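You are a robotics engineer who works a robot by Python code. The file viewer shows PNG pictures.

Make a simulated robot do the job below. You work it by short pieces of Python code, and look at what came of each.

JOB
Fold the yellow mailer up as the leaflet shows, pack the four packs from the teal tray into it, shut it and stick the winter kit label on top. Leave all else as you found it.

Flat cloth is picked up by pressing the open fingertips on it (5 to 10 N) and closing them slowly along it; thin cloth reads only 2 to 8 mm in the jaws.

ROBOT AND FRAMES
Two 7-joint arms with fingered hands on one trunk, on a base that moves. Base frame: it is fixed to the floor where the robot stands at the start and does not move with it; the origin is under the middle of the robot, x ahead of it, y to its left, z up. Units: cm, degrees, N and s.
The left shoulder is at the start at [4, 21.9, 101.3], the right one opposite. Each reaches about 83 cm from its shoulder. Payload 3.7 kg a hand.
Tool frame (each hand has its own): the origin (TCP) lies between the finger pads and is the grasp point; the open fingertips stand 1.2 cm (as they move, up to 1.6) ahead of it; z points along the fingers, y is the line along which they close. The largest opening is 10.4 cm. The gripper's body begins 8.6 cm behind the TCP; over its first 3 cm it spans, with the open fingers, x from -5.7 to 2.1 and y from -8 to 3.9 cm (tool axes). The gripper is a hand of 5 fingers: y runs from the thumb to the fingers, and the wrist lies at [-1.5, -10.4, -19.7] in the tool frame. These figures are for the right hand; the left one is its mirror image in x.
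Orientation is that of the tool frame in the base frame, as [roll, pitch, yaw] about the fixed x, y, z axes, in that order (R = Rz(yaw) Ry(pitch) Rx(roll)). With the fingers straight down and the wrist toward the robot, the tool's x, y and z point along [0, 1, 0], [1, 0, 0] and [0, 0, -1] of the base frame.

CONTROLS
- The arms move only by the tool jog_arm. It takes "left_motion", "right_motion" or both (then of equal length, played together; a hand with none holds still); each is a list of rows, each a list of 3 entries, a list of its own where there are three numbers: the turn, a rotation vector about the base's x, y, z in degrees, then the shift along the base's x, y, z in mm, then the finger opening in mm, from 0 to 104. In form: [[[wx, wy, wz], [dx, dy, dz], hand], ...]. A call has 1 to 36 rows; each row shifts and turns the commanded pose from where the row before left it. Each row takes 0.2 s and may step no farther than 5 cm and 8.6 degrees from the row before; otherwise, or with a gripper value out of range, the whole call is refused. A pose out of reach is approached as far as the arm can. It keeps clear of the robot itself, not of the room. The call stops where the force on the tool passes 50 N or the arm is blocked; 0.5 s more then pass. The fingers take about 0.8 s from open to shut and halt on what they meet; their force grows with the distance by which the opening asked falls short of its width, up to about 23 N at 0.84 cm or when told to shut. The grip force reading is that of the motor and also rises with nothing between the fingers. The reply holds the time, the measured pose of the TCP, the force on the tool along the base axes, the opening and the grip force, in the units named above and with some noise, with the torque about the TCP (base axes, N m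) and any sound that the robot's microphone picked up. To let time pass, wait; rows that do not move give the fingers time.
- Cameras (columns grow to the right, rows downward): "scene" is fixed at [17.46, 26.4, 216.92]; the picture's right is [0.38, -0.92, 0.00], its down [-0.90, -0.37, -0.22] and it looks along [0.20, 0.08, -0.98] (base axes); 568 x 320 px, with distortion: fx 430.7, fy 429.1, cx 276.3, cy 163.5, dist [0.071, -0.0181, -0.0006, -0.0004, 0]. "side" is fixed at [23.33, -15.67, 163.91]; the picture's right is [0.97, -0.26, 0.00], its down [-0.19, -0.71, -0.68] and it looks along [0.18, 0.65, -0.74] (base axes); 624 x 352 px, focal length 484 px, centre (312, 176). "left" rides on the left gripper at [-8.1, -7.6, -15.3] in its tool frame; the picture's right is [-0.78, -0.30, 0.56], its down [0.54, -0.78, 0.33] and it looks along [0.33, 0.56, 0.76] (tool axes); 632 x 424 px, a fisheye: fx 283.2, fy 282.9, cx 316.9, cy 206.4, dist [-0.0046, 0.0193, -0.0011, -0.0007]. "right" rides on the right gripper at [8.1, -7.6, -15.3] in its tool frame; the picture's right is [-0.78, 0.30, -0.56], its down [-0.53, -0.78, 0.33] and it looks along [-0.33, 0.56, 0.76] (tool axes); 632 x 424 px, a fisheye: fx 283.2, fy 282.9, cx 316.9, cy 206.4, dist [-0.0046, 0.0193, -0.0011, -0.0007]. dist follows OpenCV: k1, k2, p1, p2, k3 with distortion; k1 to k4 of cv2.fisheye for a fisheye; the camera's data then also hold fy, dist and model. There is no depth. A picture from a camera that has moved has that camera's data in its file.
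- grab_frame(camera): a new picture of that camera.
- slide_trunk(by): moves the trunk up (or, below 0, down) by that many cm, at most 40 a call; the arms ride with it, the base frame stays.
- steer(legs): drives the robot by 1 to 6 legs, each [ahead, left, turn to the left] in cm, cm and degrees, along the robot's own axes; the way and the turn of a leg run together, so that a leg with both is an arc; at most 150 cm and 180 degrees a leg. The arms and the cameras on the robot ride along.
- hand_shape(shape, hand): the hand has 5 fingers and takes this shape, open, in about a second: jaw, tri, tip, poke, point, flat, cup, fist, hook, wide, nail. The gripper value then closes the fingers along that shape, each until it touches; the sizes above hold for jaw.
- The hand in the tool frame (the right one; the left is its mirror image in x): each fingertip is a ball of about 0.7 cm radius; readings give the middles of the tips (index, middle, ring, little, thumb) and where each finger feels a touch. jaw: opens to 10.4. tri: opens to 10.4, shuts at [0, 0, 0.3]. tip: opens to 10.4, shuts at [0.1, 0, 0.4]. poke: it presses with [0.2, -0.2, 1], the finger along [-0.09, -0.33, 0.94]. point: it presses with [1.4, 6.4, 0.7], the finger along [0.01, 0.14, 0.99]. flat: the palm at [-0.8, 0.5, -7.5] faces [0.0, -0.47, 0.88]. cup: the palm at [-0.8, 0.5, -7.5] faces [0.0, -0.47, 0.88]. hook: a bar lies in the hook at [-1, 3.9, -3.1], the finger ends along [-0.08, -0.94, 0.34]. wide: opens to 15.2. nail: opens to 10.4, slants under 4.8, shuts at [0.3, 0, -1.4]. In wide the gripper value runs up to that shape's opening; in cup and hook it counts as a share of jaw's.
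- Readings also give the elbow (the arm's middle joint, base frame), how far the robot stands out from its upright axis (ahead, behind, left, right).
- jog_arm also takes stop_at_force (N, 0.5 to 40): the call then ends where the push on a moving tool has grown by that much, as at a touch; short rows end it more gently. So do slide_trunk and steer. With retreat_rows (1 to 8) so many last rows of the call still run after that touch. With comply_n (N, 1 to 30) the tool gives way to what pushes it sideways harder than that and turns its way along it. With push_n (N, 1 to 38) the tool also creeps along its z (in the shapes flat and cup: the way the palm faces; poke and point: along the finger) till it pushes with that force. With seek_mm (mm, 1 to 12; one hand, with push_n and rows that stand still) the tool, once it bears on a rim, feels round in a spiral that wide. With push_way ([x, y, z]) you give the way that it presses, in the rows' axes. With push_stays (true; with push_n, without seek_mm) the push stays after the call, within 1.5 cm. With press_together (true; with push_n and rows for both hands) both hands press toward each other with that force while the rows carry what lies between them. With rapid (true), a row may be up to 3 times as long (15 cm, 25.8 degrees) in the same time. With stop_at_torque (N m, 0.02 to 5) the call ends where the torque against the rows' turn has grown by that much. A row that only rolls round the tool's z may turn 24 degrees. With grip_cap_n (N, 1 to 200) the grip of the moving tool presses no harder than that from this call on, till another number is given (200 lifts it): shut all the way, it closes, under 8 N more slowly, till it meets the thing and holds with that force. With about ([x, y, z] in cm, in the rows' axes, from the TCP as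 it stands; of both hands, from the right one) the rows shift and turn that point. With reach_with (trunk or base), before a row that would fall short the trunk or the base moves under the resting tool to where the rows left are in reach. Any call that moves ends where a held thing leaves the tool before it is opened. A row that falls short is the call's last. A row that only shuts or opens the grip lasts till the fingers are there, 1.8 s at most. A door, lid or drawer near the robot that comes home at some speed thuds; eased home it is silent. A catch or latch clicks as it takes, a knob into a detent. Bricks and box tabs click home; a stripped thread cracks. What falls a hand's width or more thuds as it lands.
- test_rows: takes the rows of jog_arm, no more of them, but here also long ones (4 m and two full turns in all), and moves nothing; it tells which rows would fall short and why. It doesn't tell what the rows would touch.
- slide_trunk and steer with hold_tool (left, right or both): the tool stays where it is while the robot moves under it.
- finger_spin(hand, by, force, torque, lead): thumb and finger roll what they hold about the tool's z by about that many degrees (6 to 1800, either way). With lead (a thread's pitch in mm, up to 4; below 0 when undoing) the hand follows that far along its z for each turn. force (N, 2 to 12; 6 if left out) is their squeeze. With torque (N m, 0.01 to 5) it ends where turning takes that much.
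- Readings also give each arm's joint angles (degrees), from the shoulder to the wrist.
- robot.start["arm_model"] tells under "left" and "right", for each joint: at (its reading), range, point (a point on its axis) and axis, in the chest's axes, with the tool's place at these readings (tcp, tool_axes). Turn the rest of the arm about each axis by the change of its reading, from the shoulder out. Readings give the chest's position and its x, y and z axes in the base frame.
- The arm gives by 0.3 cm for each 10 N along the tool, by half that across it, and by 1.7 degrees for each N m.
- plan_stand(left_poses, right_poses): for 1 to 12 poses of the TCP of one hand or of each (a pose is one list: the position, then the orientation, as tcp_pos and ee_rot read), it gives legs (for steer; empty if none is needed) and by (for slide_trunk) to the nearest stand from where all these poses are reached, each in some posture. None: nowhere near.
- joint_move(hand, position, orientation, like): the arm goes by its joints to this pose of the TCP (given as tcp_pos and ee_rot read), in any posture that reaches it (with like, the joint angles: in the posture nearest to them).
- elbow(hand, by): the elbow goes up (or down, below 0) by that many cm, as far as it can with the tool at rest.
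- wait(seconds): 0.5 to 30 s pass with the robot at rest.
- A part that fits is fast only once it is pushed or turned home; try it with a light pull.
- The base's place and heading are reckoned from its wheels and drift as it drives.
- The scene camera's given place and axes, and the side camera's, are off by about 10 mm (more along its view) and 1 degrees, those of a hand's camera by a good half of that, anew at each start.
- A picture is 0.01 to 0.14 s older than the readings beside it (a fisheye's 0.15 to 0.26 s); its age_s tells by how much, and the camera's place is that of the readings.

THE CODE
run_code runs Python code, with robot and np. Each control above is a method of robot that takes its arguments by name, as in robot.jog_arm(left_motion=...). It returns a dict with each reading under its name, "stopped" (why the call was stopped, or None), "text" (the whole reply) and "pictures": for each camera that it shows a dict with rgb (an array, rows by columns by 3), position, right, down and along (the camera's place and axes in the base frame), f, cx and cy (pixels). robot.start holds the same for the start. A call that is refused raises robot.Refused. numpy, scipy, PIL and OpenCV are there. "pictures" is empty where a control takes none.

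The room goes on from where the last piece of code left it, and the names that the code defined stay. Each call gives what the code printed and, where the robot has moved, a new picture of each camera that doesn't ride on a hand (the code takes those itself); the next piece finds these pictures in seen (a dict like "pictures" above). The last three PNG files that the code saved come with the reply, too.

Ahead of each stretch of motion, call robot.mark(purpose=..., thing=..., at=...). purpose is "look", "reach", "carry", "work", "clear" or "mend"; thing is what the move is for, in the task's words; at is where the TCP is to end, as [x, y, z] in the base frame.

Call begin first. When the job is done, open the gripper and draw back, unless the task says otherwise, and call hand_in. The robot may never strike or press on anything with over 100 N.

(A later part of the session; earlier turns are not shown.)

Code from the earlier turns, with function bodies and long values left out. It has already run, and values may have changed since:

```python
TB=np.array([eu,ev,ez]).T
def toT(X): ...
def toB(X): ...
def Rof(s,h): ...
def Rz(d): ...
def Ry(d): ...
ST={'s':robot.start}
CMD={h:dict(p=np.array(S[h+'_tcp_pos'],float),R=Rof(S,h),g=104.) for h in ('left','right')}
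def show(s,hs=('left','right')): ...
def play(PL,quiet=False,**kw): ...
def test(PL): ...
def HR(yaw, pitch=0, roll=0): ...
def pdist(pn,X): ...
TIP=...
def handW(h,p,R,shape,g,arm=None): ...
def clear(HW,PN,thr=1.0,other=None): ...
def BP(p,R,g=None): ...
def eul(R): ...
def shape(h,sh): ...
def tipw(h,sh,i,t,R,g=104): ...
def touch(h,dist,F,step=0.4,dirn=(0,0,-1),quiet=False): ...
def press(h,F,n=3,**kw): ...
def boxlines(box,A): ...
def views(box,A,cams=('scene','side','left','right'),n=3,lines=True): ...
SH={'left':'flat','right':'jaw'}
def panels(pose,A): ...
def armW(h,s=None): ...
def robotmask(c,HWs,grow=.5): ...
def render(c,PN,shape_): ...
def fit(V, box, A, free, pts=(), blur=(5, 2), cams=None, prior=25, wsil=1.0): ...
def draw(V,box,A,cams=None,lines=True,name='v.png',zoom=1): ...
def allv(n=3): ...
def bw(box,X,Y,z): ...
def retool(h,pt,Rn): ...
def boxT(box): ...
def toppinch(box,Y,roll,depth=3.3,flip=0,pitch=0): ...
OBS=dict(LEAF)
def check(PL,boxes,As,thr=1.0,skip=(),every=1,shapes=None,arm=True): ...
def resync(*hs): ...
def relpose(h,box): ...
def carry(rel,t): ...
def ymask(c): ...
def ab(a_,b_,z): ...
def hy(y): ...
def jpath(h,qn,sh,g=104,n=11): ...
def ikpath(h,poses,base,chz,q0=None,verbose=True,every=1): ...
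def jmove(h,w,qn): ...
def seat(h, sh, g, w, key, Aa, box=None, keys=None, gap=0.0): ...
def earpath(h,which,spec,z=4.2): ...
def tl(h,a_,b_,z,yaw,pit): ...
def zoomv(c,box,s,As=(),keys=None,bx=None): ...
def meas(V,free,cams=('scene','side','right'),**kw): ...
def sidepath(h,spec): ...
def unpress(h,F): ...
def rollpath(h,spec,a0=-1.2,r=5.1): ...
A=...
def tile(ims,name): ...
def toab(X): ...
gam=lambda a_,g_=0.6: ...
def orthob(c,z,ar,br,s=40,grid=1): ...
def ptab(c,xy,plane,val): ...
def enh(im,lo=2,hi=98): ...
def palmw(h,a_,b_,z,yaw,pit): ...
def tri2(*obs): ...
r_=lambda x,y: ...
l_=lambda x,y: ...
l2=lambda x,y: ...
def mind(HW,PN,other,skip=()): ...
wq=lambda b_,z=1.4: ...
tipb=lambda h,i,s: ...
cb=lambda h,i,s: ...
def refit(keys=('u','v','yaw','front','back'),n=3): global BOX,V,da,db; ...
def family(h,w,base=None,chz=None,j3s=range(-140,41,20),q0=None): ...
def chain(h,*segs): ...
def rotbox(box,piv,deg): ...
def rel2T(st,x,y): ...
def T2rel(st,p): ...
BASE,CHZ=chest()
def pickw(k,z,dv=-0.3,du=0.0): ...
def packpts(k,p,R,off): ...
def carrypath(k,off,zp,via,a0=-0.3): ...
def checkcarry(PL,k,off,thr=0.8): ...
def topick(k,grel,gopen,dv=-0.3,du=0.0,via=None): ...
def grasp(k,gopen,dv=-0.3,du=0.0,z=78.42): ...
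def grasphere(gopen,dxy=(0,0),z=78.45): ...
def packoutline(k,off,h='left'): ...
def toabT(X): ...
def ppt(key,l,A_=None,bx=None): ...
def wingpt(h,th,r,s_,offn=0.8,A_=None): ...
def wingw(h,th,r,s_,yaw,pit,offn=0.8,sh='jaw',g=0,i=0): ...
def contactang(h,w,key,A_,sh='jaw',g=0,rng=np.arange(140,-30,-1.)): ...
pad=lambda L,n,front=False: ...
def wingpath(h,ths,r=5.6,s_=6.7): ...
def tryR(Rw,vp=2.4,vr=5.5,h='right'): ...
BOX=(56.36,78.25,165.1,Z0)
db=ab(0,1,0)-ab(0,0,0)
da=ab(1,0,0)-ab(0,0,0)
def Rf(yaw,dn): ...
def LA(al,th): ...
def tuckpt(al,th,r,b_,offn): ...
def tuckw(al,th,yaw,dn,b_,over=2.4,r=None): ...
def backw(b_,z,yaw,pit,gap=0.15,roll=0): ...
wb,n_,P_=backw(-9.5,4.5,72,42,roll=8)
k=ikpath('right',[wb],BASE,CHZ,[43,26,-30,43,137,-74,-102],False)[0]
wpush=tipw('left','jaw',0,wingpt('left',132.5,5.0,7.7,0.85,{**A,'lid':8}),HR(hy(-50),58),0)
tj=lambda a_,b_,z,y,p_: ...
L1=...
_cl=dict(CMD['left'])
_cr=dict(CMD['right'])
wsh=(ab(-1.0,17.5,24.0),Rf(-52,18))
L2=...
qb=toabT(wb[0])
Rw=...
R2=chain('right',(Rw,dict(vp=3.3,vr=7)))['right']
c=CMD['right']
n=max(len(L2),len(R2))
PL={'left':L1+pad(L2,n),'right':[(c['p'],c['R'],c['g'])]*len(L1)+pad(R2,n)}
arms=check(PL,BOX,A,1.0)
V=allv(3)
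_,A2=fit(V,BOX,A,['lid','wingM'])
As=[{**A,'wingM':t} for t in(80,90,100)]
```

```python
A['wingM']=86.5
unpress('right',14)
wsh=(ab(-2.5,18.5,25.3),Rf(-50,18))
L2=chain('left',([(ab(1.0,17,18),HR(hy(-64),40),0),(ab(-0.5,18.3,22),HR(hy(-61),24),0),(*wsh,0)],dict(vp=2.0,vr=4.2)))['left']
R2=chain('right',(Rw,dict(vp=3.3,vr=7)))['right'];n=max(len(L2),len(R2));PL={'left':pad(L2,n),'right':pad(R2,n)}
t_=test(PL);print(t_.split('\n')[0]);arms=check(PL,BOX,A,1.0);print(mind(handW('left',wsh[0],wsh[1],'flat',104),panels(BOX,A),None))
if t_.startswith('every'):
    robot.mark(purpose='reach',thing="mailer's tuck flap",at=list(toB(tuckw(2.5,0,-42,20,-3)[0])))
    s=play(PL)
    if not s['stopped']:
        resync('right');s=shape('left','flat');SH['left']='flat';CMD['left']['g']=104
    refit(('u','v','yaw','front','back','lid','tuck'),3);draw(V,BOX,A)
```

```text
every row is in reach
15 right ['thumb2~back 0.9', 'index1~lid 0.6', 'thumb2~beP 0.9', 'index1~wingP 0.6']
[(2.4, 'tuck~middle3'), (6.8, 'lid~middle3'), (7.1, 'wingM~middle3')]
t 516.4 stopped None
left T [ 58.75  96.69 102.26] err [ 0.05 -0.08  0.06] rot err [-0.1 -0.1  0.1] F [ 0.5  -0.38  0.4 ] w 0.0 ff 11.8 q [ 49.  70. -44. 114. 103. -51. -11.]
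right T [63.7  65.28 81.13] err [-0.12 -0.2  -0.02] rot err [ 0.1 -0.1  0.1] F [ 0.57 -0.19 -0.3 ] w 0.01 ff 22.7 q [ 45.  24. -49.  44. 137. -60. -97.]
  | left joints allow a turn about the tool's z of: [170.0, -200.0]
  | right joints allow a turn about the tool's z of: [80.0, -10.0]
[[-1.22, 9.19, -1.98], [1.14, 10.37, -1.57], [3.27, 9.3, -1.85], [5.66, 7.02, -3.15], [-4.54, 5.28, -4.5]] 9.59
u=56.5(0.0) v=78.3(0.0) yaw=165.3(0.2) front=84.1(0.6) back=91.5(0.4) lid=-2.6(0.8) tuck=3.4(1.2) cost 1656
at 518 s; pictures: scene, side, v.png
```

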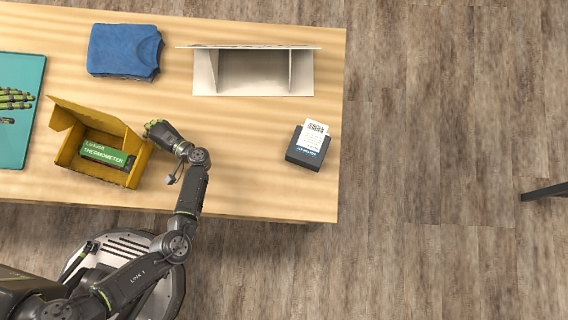

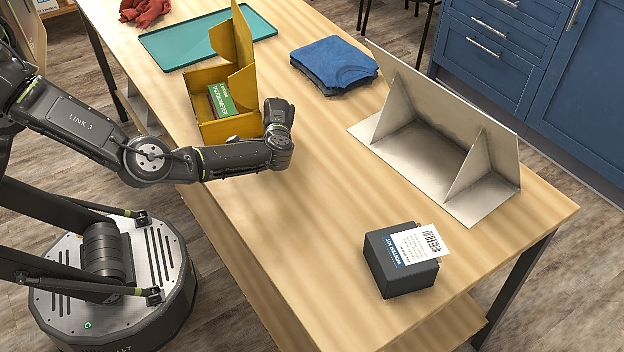

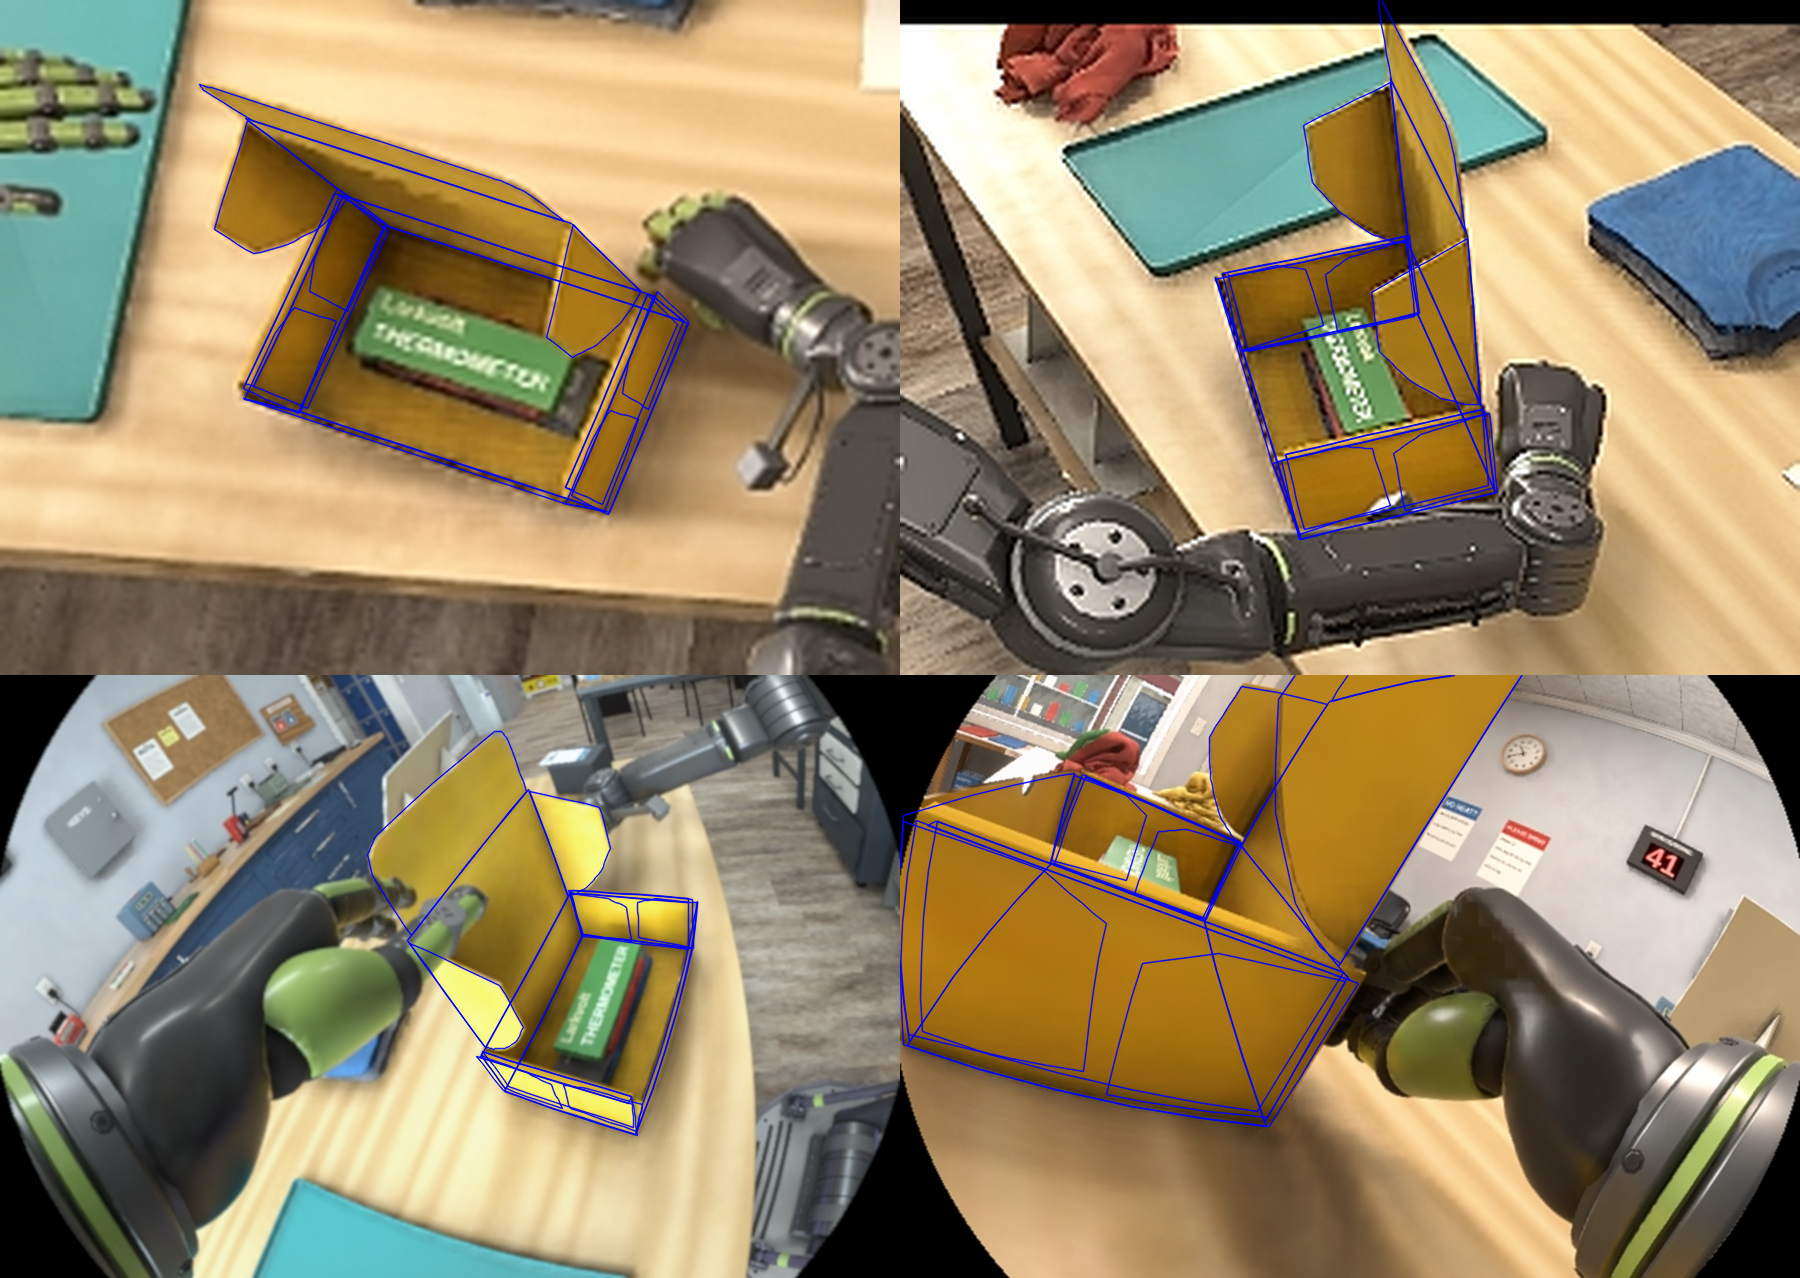

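```python
r_=robot.grab_frame(camera='left');print([k for k in r_.keys()][:12]);print(r_.get('left_fingertips'),TIP['flat'])
b_,A2=fit(V,BOX,A,['u','v','yaw','front','back','lid','tuck'],cams=['scene','side'])
b_,A2=fit(V,BOX,A,['u','v','yaw','front','back','lid','tuck'],cams=['left','right'])
print(toabT(ppt('tuck',[7.5,0,0])),toabT(ppt('tuck',[0,0,0])),toabT(ppt('lid',[0,0,0])))
draw(V,BOX,A,cams=['side','left'],lines=False,name='c.png')
```

```text
['stopped', 'text', 'taken', 'pictures']
None [[ 1.01  9.26 -2.13]
 [-1.03 10.66 -1.99]
 [-3.39  9.76 -2.38]
 [-5.42  7.27 -3.29]
 [ 3.97  5.69 -4.7 ]]
u=56.7(0.1) v=78.3(0.1) yaw=164.9(0.4) front=83.6(1.0) back=91.5(0.9) lid=-1.8(1.7) tuck=2.3(2.0) cost 789
u=56.5(0.1) v=78.3(0.0) yaw=165.7(0.3) front=80.6(0.9) back=91.8(0.5) lid=-2.6(0.9) tuck=6.6(1.8) cost 848
[ 7.35  0.   30.26] [ 7.66  0.   22.76] [7.39 0.   7.97]
at 518 s; pictures: c.png
```

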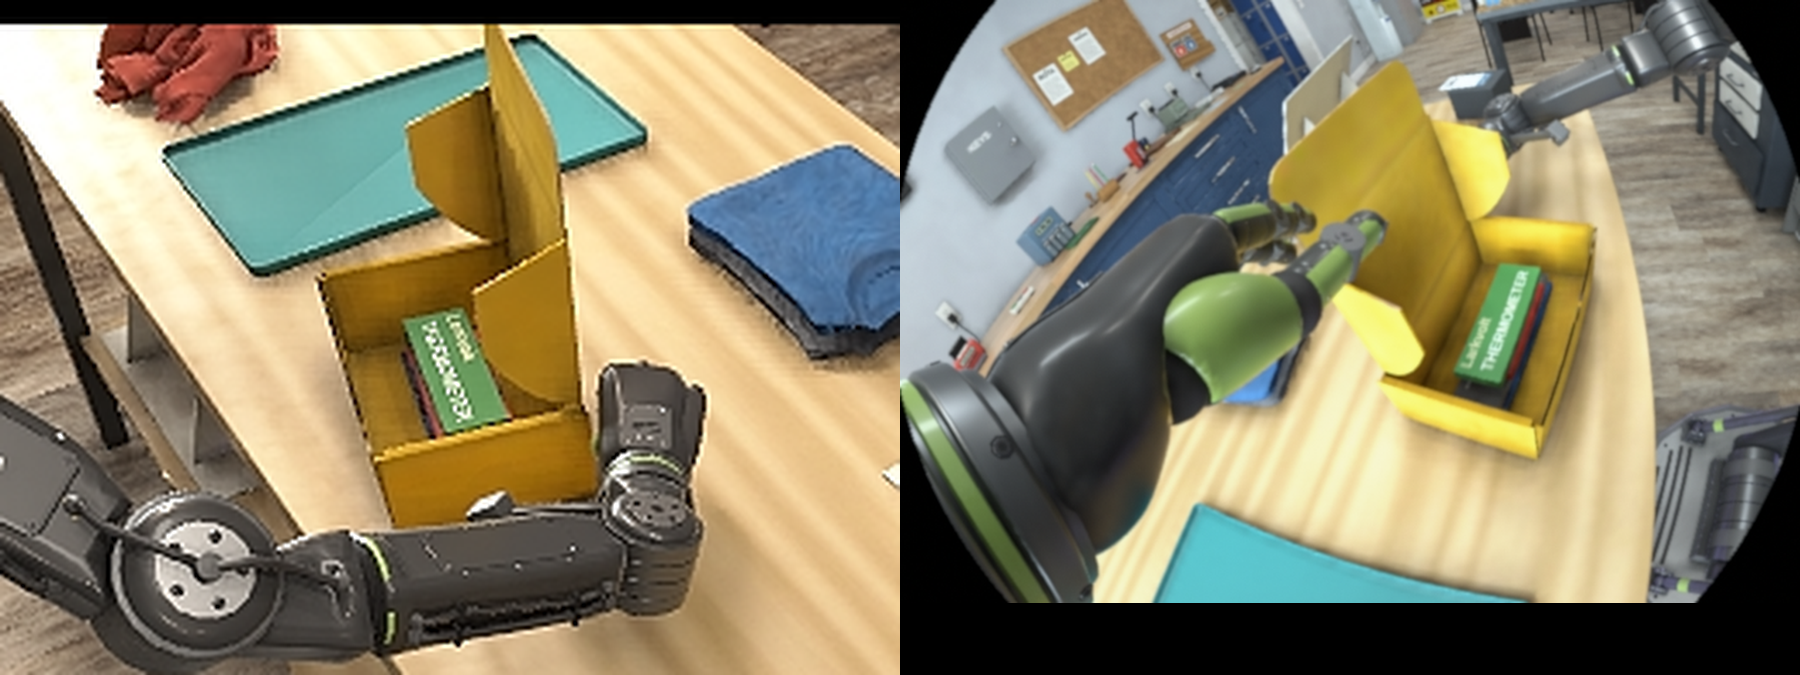

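```python
def LA(al,th,bk=None): bk=A['back'] if bk is None else bk;return {**A,'back':bk,'lid':al+90-bk,'tuck':th}
def tuckw2(al,th,yaw,dn,b_,over=2.4,r=None,bk=None,info=False):
    R=Rf(yaw,dn);A_=LA(al,th,bk);pn=panels(BOX,A_)['tuck'];M=pn[0];Rl=Rz(hy(0))@Ry(dn)
    if r is None: tip=M[:3,3]+M[:3,0]*7.5+db*b_+Rl@[over,0,1.5];n=Rl[:,2]
    else: tip=M[:3,3]+M[:3,0]*r+db*b_-M[:3,2]*1.5;n=-M[:3,2]
    for i in range(40):
        w=tipw('left','flat',2,tip,R);X,rr,N=handW('left',w[0],R,'flat',104);d=pdist(pn,X)-rr
        if abs(d.min())<.01: break
        tip=tip-n*d.min()*.8
    if info:
        l=(tip-M[:3,3])@M[:3,:3];j=d.argmin();print((al,th,dn),'ring tip',toabT(tip).round(2),'r %.2f h %.2f'%(l[0],-l[2]),N[j],((X[j]-M[:3,3])@M[:3,:3]).round(1),mind((X,rr,N),panels(BOX,A_),None,('tuck',))[:2])
    return w
seq=[(-1,3,22,None,91),(6,5,22,None,91),(13,8,21,None,90),(16,30,16,None,89),(19,55,9,None,88),(22,72,4,None,87),(30,82,6,5.0,87),(45,88,15,4.8,87),(58,96,22,4.6,87),(68,95,28,4.5,87)]
ws=[tuckw2(al,th,-42,dn,-2,r=r,bk=bk,info=True) for al,th,dn,r,bk in seq]
ik=ikpath('left',ws,BASE,CHZ,ST['s']['left_joint angles'],False);print([k[0].round() for k in ik])
```

```text
(-1, 3, 22) ring tip [ 9.93 -2.   29.97] r 7.12 h 2.46 index3 [ 8.  -5.1  0.6] [(6.4, 'lid~little3'), (9.4, 'wingP~index3')]
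(6, 5, 22) ring tip [ 6.95 -2.   29.76] r 6.74 h 2.37 index3 [ 8.1 -5.1  0.6] [(6.2, 'lid~little3'), (9.4, 'wingP~middle3')]
(13, 8, 21) ring tip [ 4.06 -2.   29.14] r 6.38 h 2.22 index3 [ 8.2 -5.1  0.5] [(5.9, 'lid~little3'), (9.2, 'wingP~middle3')]
(16, 30, 16) ring tip [ 0.75 -2.   27.37] r 5.69 h 1.70 index3 [ 8.3 -5.1  0.2] [(5.1, 'lid~ring3'), (8.7, 'wingP~middle3')]
(19, 55, 9) ring tip [-1.63 -2.   24.59] r 5.23 h 1.24 little3 [ 5.8  1.3 -0.8] [(4.6, 'lid~ring3'), (8.2, 'wingP~middle3')]
(22, 72, 4) ring tip [-2.52 -2.   22.42] r 4.92 h 1.08 little3 [ 5.6  1.3 -0.8] [(4.2, 'lid~ring3'), (7.5, 'wingP~middle3')]
(30, 82, 6) ring tip [-4.34 -2.   19.69] r 5.00 h 0.85 little3 [ 5.7  1.3 -0.8] [(4.3, 'lid~ring3'), (7.1, 'wingP~middle3')]
(45, 88, 15) ring tip [-6.51 -2.   15.74] r 4.80 h 0.81 ring3 [ 4.8 -2.  -0.8] [(4.1, 'lid~ring3'), (6.9, 'wingP~middle3')]
(58, 96, 22) ring tip [-7.28 -2.   12.02] r 4.60 h 0.81 ring3 [ 4.6 -2.  -0.8] [(3.2, 'front~little3'), (3.9, 'lid~ring3')]
(68, 95, 28) ring tip [-7.8  -2.    9.44] r 4.50 h 0.81 ring3 [ 4.5 -2.  -0.8] [(0.7, 'front~little3'), (3.6, 'lid~little2')]
[array([ 63.,  38., -54., 114.,  65., -66.,  33.]), array([ 61.,  40., -54., 121.,  63., -67.,  38.]), array([ 59.,  42., -54., 128.,  59., -68.,  42.]), array([ 52.,  44., -56., 136.,  46., -66.,  46.]), array([ 41.,  46., -59., 141.,  27., -61.,  46.]), array([ 32.,  47., -62., 140.,  14., -55.,  46.]), array([ 28.,  47., -63., 141.,  10., -54.,  47.]), array([ 26.,  48., -65., 140.,  15., -55.,  49.]), array([ 26.,  48., -66., 137.,  20., -54.,  49.]), array([ 27.,  47., -67., 135.,  26., -53.,  49.])]
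at 518 s; pictures: none, as the robot has not moved
```

```python
YW=-48
ws=[tuckw2(al,th,YW,dn,-2,r=r,bk=bk,info=True) for al,th,dn,r,bk in seq]
w0=(ws[0][0]+0.3*da+[0,0,0.5],ws[0][1])
app=[(w0[0]+10*db-1.5*da+[0,0,2.2],Rf(YW,21),104),(w0[0]+2.5*db+[0,0,1.6],w0[1],104),(*w0,104)]
Pa=chain('left',(app,dict(vp=3.0)))['left']
wb2=(wb[0]-0.3*da+0.0*db,wb[1],0);print(toabT(wb2[0]),toab(CMD['right']['p']))
Pr=chain('right',([wb2],dict(vp=0.3)))['right'];PL={'left':Pa,'right':pad(Pr,len(Pa))};print(len(Pa),len(Pr))
_=check(PL,BOX,A,1.0)
Pall=chain('left',(app,dict(vp=3.0)),([(*w,104) for w in ws[1:]],dict(vp=1.5)));print(len(Pall['left']),test(Pall))
```

```text
(-1, 3, 22) ring tip [ 9.9  -2.   29.89] r 7.05 h 2.43 middle3 [ 8.2 -3.  -0.5] [(6.3, 'lid~little3'), (9.6, 'wingP~middle3')]
(6, 5, 22) ring tip [ 6.92 -2.   29.68] r 6.67 h 2.32 middle3 [ 8.1 -3.  -0.6] [(6.0, 'lid~little3'), (9.5, 'wingP~middle3')]
(13, 8, 21) ring tip [ 4.03 -2.   29.07] r 6.32 h 2.17 middle3 [ 8.  -3.  -0.7] [(5.7, 'lid~little3'), (9.3, 'wingP~middle3')]
(16, 30, 16) ring tip [ 0.73 -2.   27.29] r 5.65 h 1.63 middle3 [ 7.8 -3.  -0.8] [(5.0, 'lid~little3'), (8.9, 'wingP~middle3')]
(19, 55, 9) ring tip [-1.64 -2.   24.55] r 5.23 h 1.20 little3 [ 5.4  1.3 -0.8] [(4.6, 'lid~ring3'), (8.3, 'wingP~middle3')]
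(22, 72, 4) ring tip [-2.52 -2.   22.47] r 4.92 h 1.13 little3 [ 5.2  1.3 -0.8] [(4.2, 'lid~ring3'), (7.7, 'wingP~middle3')]
(30, 82, 6) ring tip [-4.4  -2.   19.84] r 5.00 h 1.01 little3 [ 5.4  1.3 -0.8] [(4.3, 'lid~ring3'), (7.4, 'wingP~middle3')]
(45, 88, 15) ring tip [-6.51 -2.   15.74] r 4.80 h 0.81 ring3 [ 4.8 -2.  -0.8] [(4.1, 'lid~ring3'), (6.9, 'front~little3')]
(58, 96, 22) ring tip [-7.28 -2.   12.02] r 4.60 h 0.81 ring3 [ 4.6 -2.  -0.8] [(3.1, 'front~little3'), (3.9, 'lid~ring3')]
(68, 95, 28) ring tip [-7.8  -2.    9.44] r 4.50 h 0.81 ring3 [ 4.5 -2.  -0.8] [(0.5, 'front~little3'), (3.4, 'lid~little2')]
[  9.25 -10.57   4.25] [ 10.28 -10.8    4.23]
8 5
0 right ['thumb3~sideP 0.9']
1 left ['middle3~tuck 0.8']
1 right ['thumb3~back 1.0', 'thumb3~beP 1.0', 'thumb3~sideP 0.6']
2 right ['thumb3~back 0.7', 'index1~lid 0.8', 'thumb3~beP 0.7', 'index1~wingP 0.8', 'thumb3~sideP 0.4']
3 right ['thumb3~back 0.4', 'index1~lid 0.6', 'thumb3~beP 0.4', 'index1~wingP 0.6', 'thumb3~sideP 0.1', 'thumb3~innerP 0.8']
4 right ['thumb3~back 0.3', 'index1~lid 0.4', 'thumb3~beP 0.3', 'index1~wingP 0.4', 'thumb3~sideP -0.0', 'index1~topP 1.0', 'thumb3~innerP 0.6']
5 right ['thumb3~back 0.3', 'index1~lid 0.4', 'thumb3~beP 0.3', 'index1~wingP 0.4', 'thumb3~sideP -0.0', 'index1~topP 1.0', 'thumb3~innerP 0.6']
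6 right ['thumb3~back 0.3', 'index1~lid 0.4', 'thumb3~beP 0.3', 'index1~wingP 0.4', 'thumb3~sideP -0.0', 'index1~topP 1.0', 'thumb3~innerP 0.6']
7 left ['index3~tuck 0.4']
7 right ['thumb3~back 0.3', 'index1~lid 0.4', 'thumb3~beP 0.3', 'index1~wingP 0.4', 'thumb3~sideP -0.0', 'index1~topP 1.0', 'thumb3~innerP 0.6']
29 every row is in reach
left fingertips at the last pose, as now bent (base frame): [[17.3, 86.8, 87.6], [19.6, 87.5, 86.6], [20.1, 89.9, 85.9], [19.8, 93.3, 85.9], [12.4, 87.5, 90.5]]
at 518 s; pictures: scene, side
```

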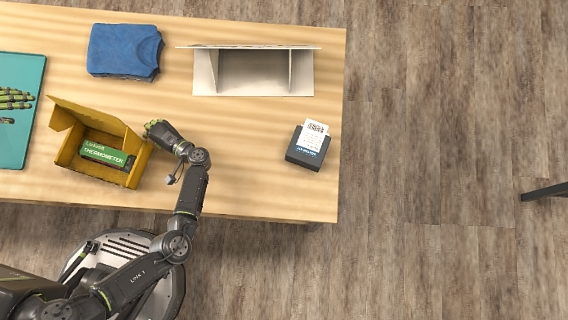

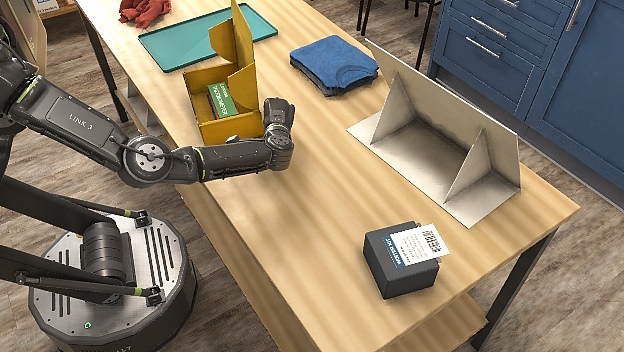

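```python
app=[(w0[0]+12.5*db-2.2*da+[0,0,3.0],Rf(YW,20),104),(w0[0]+3.5*db+[0,0,2.0],w0[1],104),(*w0,104)]
Pa=chain('left',(app,dict(vp=3.0)))['left'];wb2=(wb[0]+0.05*da,wb[1],0)
Pr=chain('right',([wb2],dict(vp=0.3)))['right'];PL={'left':Pa,'right':pad(Pr,len(Pa))}
_=check({'left':Pa},BOX,A,1.2)
s=play(PL);print(s['left_fingertips'],[tipb('left',i,s).round(1) for i in range(4)])
refit(('u','v','yaw','front','back','lid','tuck'),2);draw(V,BOX,A);print(toabT(ppt('tuck',[7.5,0,0])))
```

```text
6 left ['index3~tuck 1.0']
7 left ['index3~tuck 0.4']
t 520.2 stopped None
left T [ 57.55  79.25 103.99] err [ 0.05 -0.16  0.07] rot err [-0.2 -0.1  0.2] F [ 0.07  0.51 -0.2 ] w 9.59 ff 0.1 q [ 65.  41. -56. 111.  74. -60.  24.]
right T [63.19 65.64 81.13] err [ 0.09 -0.03 -0.02] rot err [ 0.1 -0.1  0.1] F [ 0.13  0.38 -0.8 ] w 0.01 ff 23.1 q [ 43.  25. -49.  47. 136. -59. -96.]
  | left joints allow a turn about the tool's z of: [180.0, -190.0]
  | right joints allow a turn about the tool's z of: [80.0, -20.0]
[[-1.21, 9.65, -2.56], [1.11, 10.62, -1.95], [3.31, 9.71, -2.39], [5.51, 7.51, -3.62], [-4.16, 5.58, -4.64]] [array([ 7.1, -5.1, 31.9]), array([ 9.3, -4.3, 30.9]), array([10.2, -2.1, 30.5]), array([10.2,  1.2, 30.6])]
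u=56.4(0.0) v=78.3(0.0) yaw=165.0(0.2) front=85.2(0.5) back=91.2(0.5) lid=-2.8(0.9) tuck=3.5(1.5) cost 1758
[ 7.61 -0.   30.26]
at 520 s; pictures: scene, side, v.png
```

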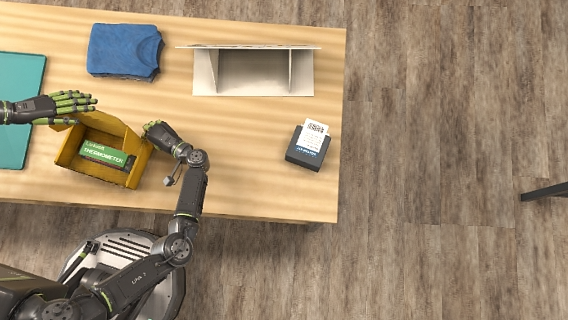

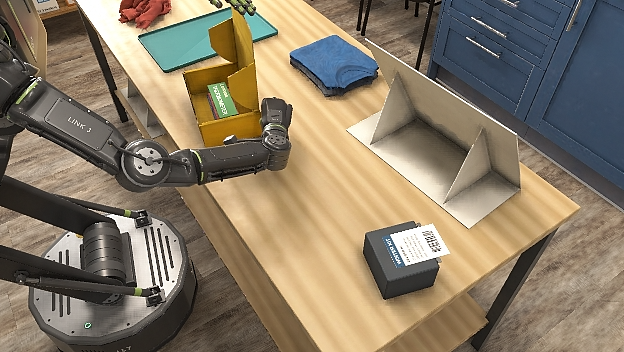

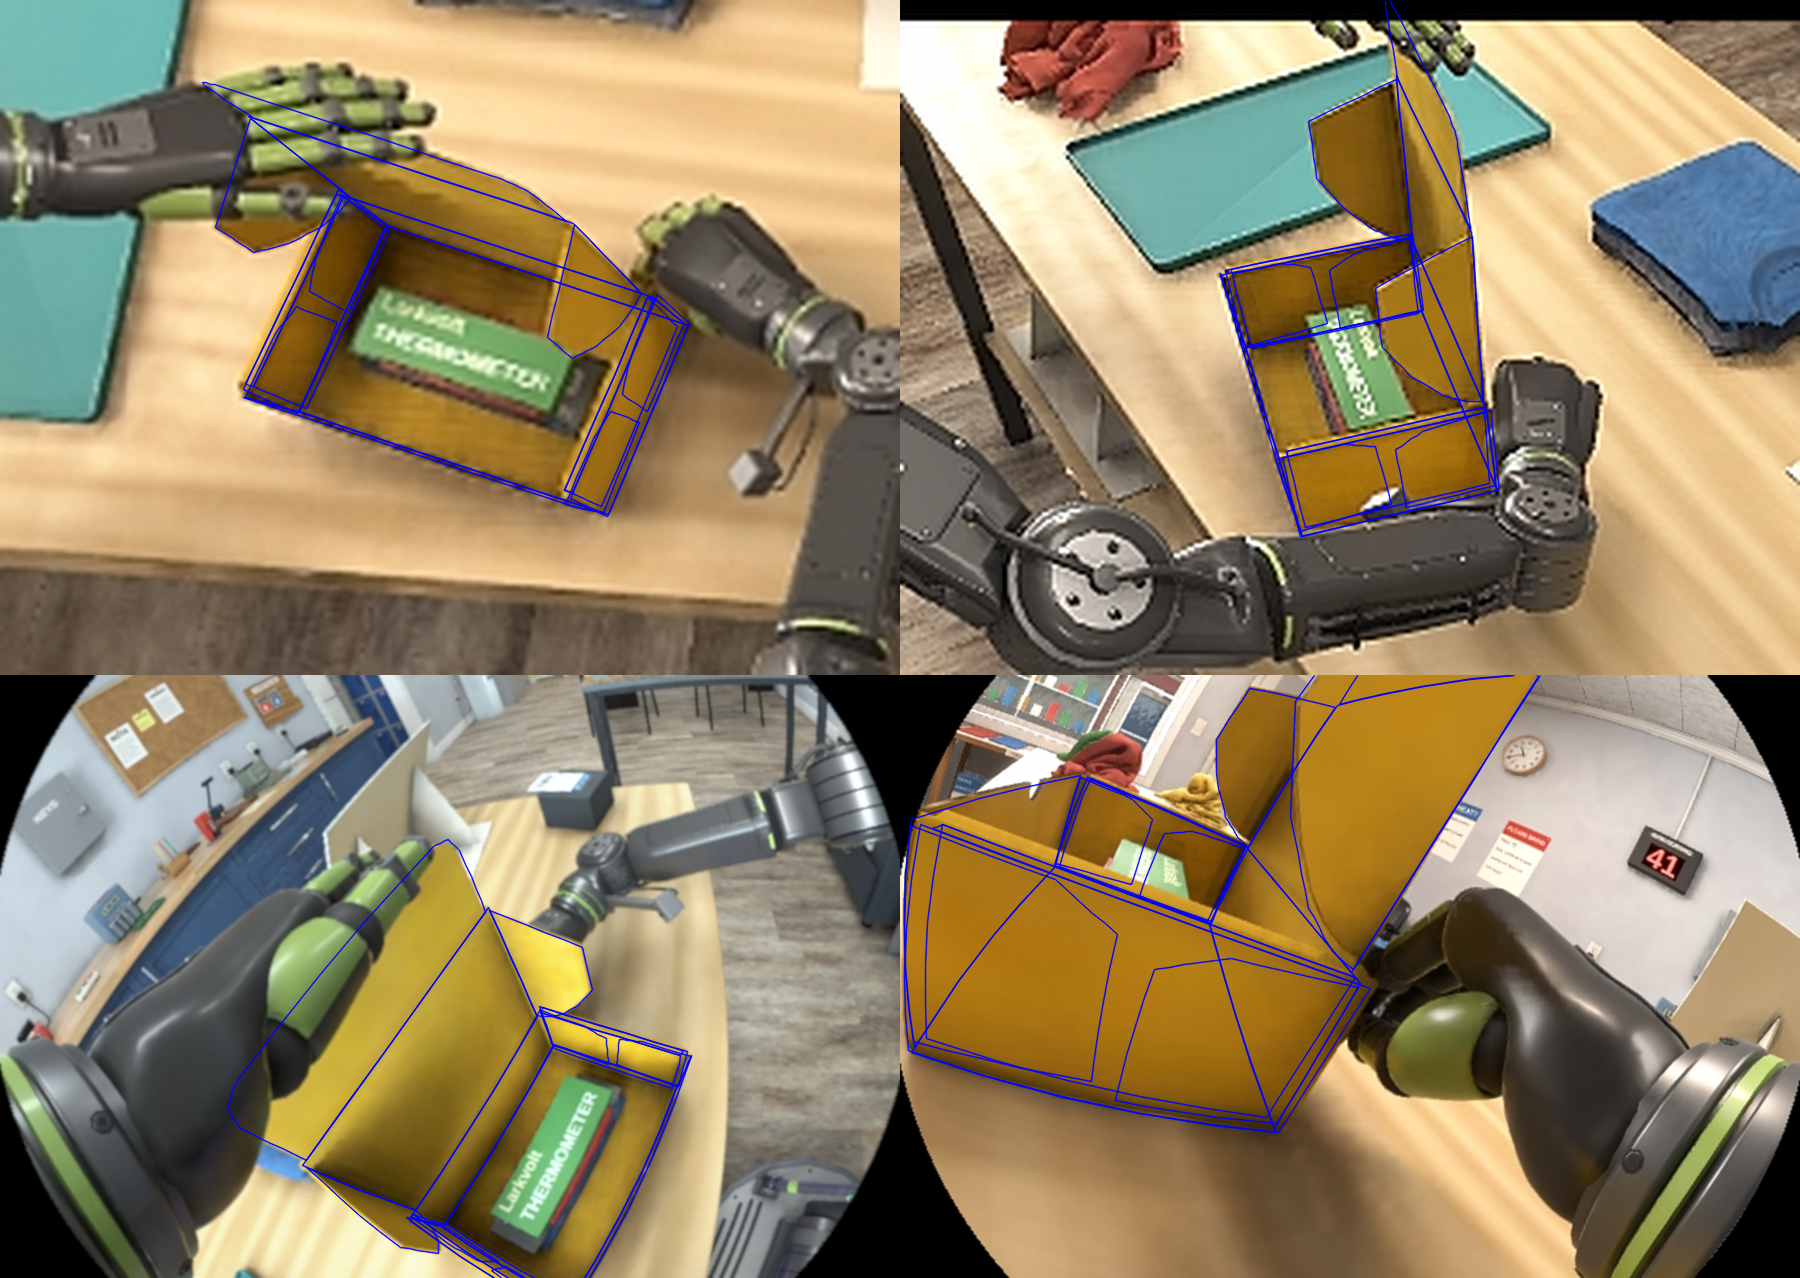

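```python
def tpath(seq,b_=-2): return [(*tuckw2(al,th,YW,dn,b_,r=r,bk=bk),104) for al,th,dn,r,bk in seq]
PL=chain('left',(tpath([(0,4,22,None,91),(6,7,22,None,91),(13,12,20.5,None,90),(16,36,15,None,89)]),dict(vp=1.1,vr=4)));print(len(PL['left']))
robot.mark(purpose='work',thing="mailer's tuck flap",at=list(toB(ws[-1][0])))
s=play(PL);show(s,['right']);print([tipb('left',i,s).round(1) for i in range(4)])
def state(keys=('u','v','yaw','front','back','lid','tuck'),n=2,lines=True):
    refit(keys,n);draw(V,BOX,A,lines=lines);print('tilt %.1f'%(A['lid']+A['back']-90),'tip',toabT(ppt('tuck',[7.5,0,0])).round(2),'hinge',toabT(ppt('lid',[0,0,0])).round(2),'front top',toabT(ppt('front',[7.87,0,0])).round(2))
A.update(LA(16,30));state()
```

```text
12
t 523.1 stopped None
left T [48.28 81.8  99.34] err [ 0.05 -0.05  0.2 ] rot err [-0.3 -0.2  0.1] F [ 0.47 -0.48  1.3 ] w 9.59 ff 0.0 q [ 52.  50. -59. 135.  52. -54.  39.]
  | left_touch: [-, [0.9, 6.93, -3.31], -, -, -]
  | left joints allow a turn about the tool's z of: [220.0, -120.0]
t 523.1 stopped None
right T [63.15 65.73 81.09] err [ 0.05  0.06 -0.06] rot err [ 0.1 -0.1  0.1] F [ 0.54 -0.29  0.7 ] w 0.01 ff 23.4 q [ 44.  26. -51.  47. 138. -58. -96.]
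  | left_touch: [-, [0.9, 6.93, -3.31], -, -, -]
  | left joints allow a turn about the tool's z of: [220.0, -120.0]
[array([-3.1, -4.9, 28. ]), array([-1. , -4.1, 26.5]), array([ 0.2, -2. , 27. ]), array([ 0.1,  1.3, 27. ])]
u=56.3(0.0) v=78.2(0.0) yaw=164.9(0.2) front=85.7(0.5) back=89.3(0.4) lid=27.2(0.7) tuck=6.6(3.3) cost 1263
tilt 26.5 tip [-3.02 -0.   27.49] hinge [ 7.69 -0.    7.97] front top [-8.19  0.    7.95]
at 523 s; pictures: scene, side, v.png
```

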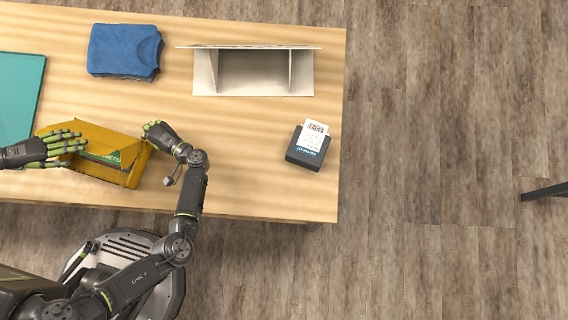

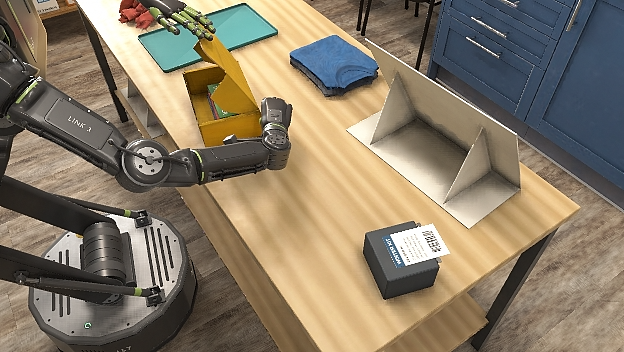

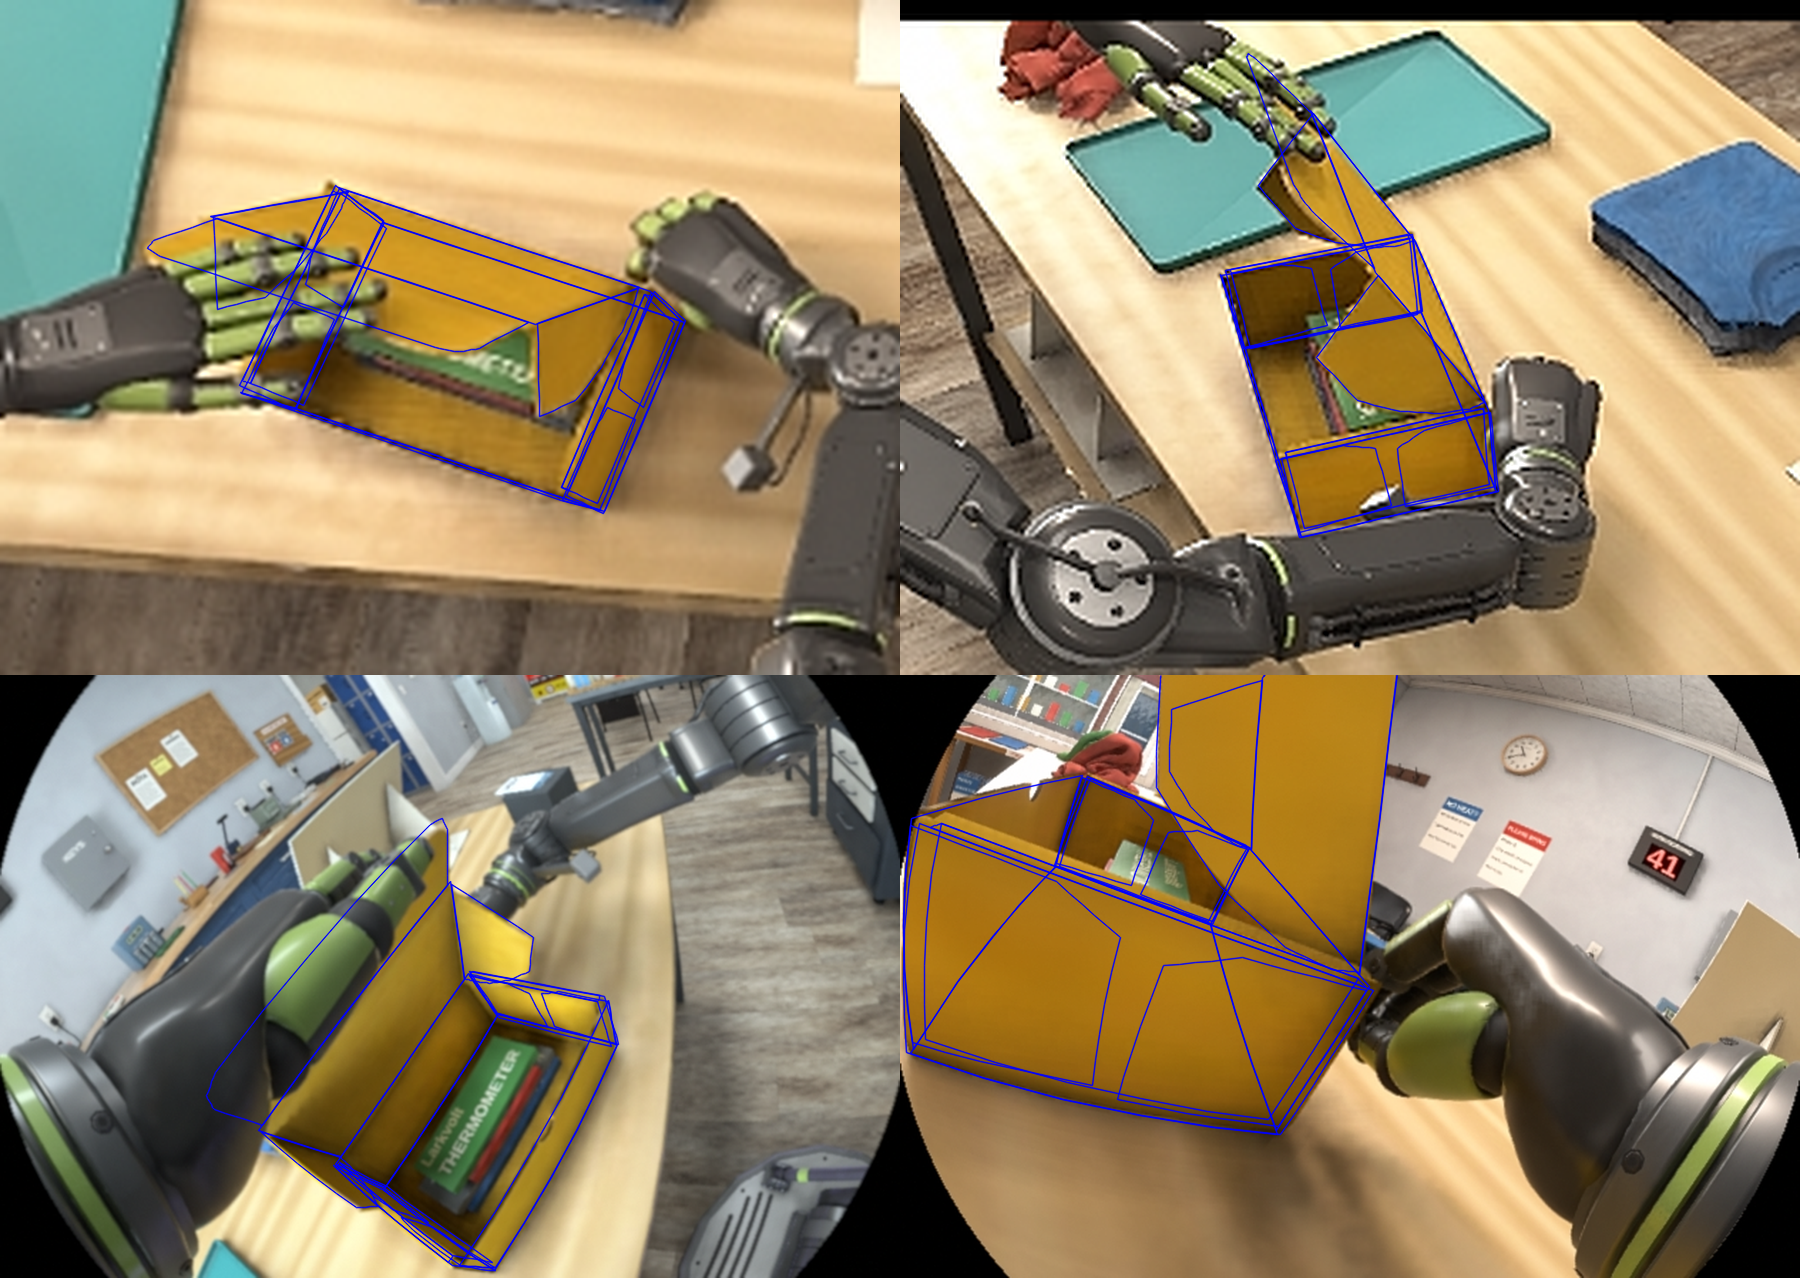

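```python
s=ST['s'];R_=Rof(s,'left');p_=np.array(s['left_tcp_pos'])
print(s['left_fingertips'],s['left_touch']);print(toab(p_+R_@np.array([0.9,6.93,-3.31])))
X,rr,N=handW('left',toT(p_),TB.T@R_,'flat',104);d=pdist(panels(BOX,A)['tuck'],X)-rr;print(N[d.argmin()],d.min())
V=allv(3)
tile([zoomv(V['side'],(150,0,270,100),8,[A],['tuck','lid']),zoomv(V['left'],(200,70,400,260),4.2,[A],['tuck','lid'])],'c.png')
```

```text
[[-1.21, 9.65, -2.56], [1.19, 10.1, -1.24], [3.31, 9.71, -2.39], [5.51, 7.51, -3.62], [-3.96, 5.61, -4.63]] [None, [0.9, 6.93, -3.31], None, None, None]
[-3.47 -1.38 27.47]
index3 -0.6782868565596682
at 523 s; pictures: c.png
```

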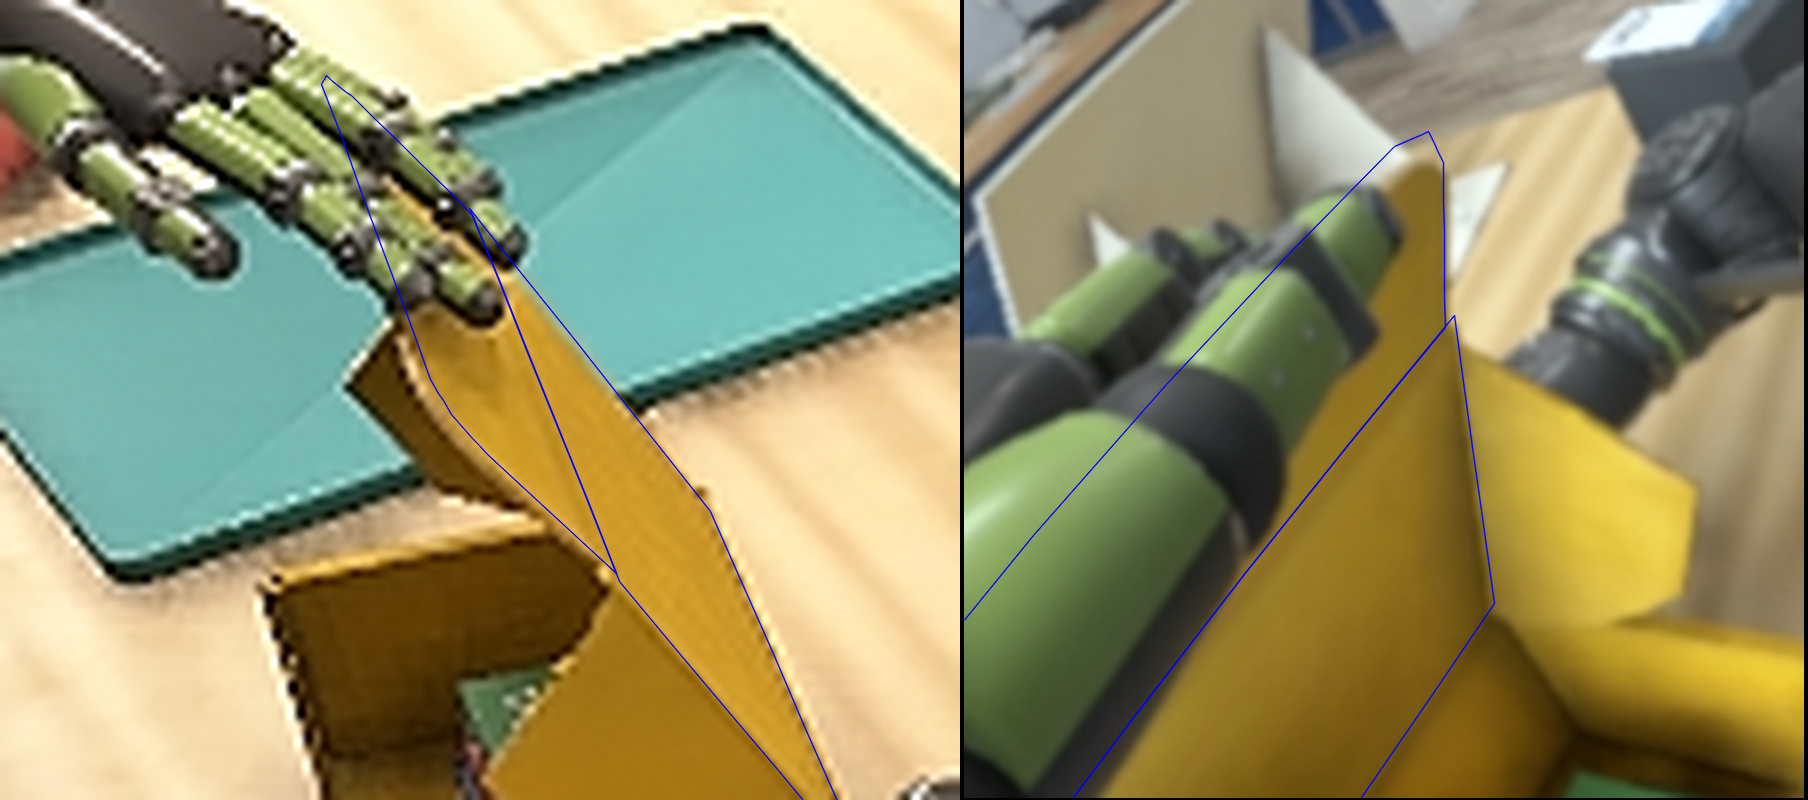

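```python
def tpath2(seq,b_=-2,extra=0.15):
    out=[]
    for al,th,dn,ov,r,bk in seq:
        w=tuckw2(al,th,YW,dn,b_,over=ov,r=r,bk=bk,info=True);out.append((w[0]-[0,0,extra],w[1],104))
    return out
W_=tpath2([(25,9.5,4,2.8,None,89.3),(24.5,15,-8,2.7,None,89),(23.5,28,-14,2.7,None,89),(22.5,42,-15,2.7,None,88)])
PL=chain('left',(W_,dict(vp=1.0,vr=4.2)));t_=test(PL);print(len(PL['left']),t_.split('\n')[0]);_=check(PL,BOX,A,1.0,skip=('tuck',))
if t_.startswith('every'):
    s=play(PL);show(s,['right']);print([tipb('left',i,s).round(1) for i in range(4)])
    A.update(LA(23,38));state()
```

```text
(25, 9.5, 4) ring tip [ 0.05 -2.   28.25] r 6.45 h 2.74 index3 [ 8.3 -4.7  0.3] [(5.9, 'lid~little3'), (9.4, 'wingP~middle3')]
(24.5, 15, -8) ring tip [-0.59 -2.   28.24] r 6.64 h 2.64 index3 [ 8.1 -4.7  0.6] [(6.0, 'lid~little3'), (9.5, 'wingP~middle3')]
(23.5, 28, -14) ring tip [-1.57 -2.   27.49] r 6.37 h 2.54 index3 [ 8.1 -4.7  0.5] [(5.8, 'lid~little3'), (9.3, 'wingP~middle3')]
(22.5, 42, -15) ring tip [-2.12 -2.   26.19] r 5.87 h 2.25 index3 [ 8.2 -4.7  0.4] [(5.3, 'lid~little3'), (9.0, 'wingP~middle3')]
10 every row is in reach
t 525.6 stopped None
left T [48.99 81.47 95.13] err [-0.23 -0.01  0.59] rot err [-0.6 -1.5 -0.4] F [-2.67  2.71  9.3 ] w 9.59 ff 0.0 q [ 25.  50. -57. 137.  -1. -35.  37.]
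  | left_touch: [-, [0.98, 9.64, -2.86], [3.02, 7.45, -4.04], [5.21, 5.39, -5.19], -]
  | left joints allow a turn about the tool's z of: [70.0, -90.0]
t 525.6 stopped None
right T [63.09 65.75 81.28] err [-0.01  0.08  0.13] rot err [ 0.  -0.2  0.2] F [-0.22 -0.03 -0.1 ] w 0.01 ff 23.1 q [ 44.  25. -51.  47. 138. -58. -96.]
  | left_touch: [-, [0.98, 9.64, -2.86], [3.02, 7.45, -4.04], [5.21, 5.39, -5.19], -]
  | left joints allow a turn about the tool's z of: [70.0, -90.0]
[array([-6. , -4.9, 25.9]), array([-3.8, -4.3, 27. ]), array([-2.7, -2. , 26.8]), array([-2.8,  1.3, 26.9])]
u=56.4(0.0) v=78.2(0.0) yaw=164.7(0.2) front=84.7(0.5) back=90.0(0.4) lid=30.3(0.7) tuck=9.9(2.2) cost 1097
tilt 30.3 tip [-4.69 -0.   26.49] hinge [ 7.61 -0.    7.97] front top [-8.32  0.    7.94]
at 526 s; pictures: scene, side, v.png
```

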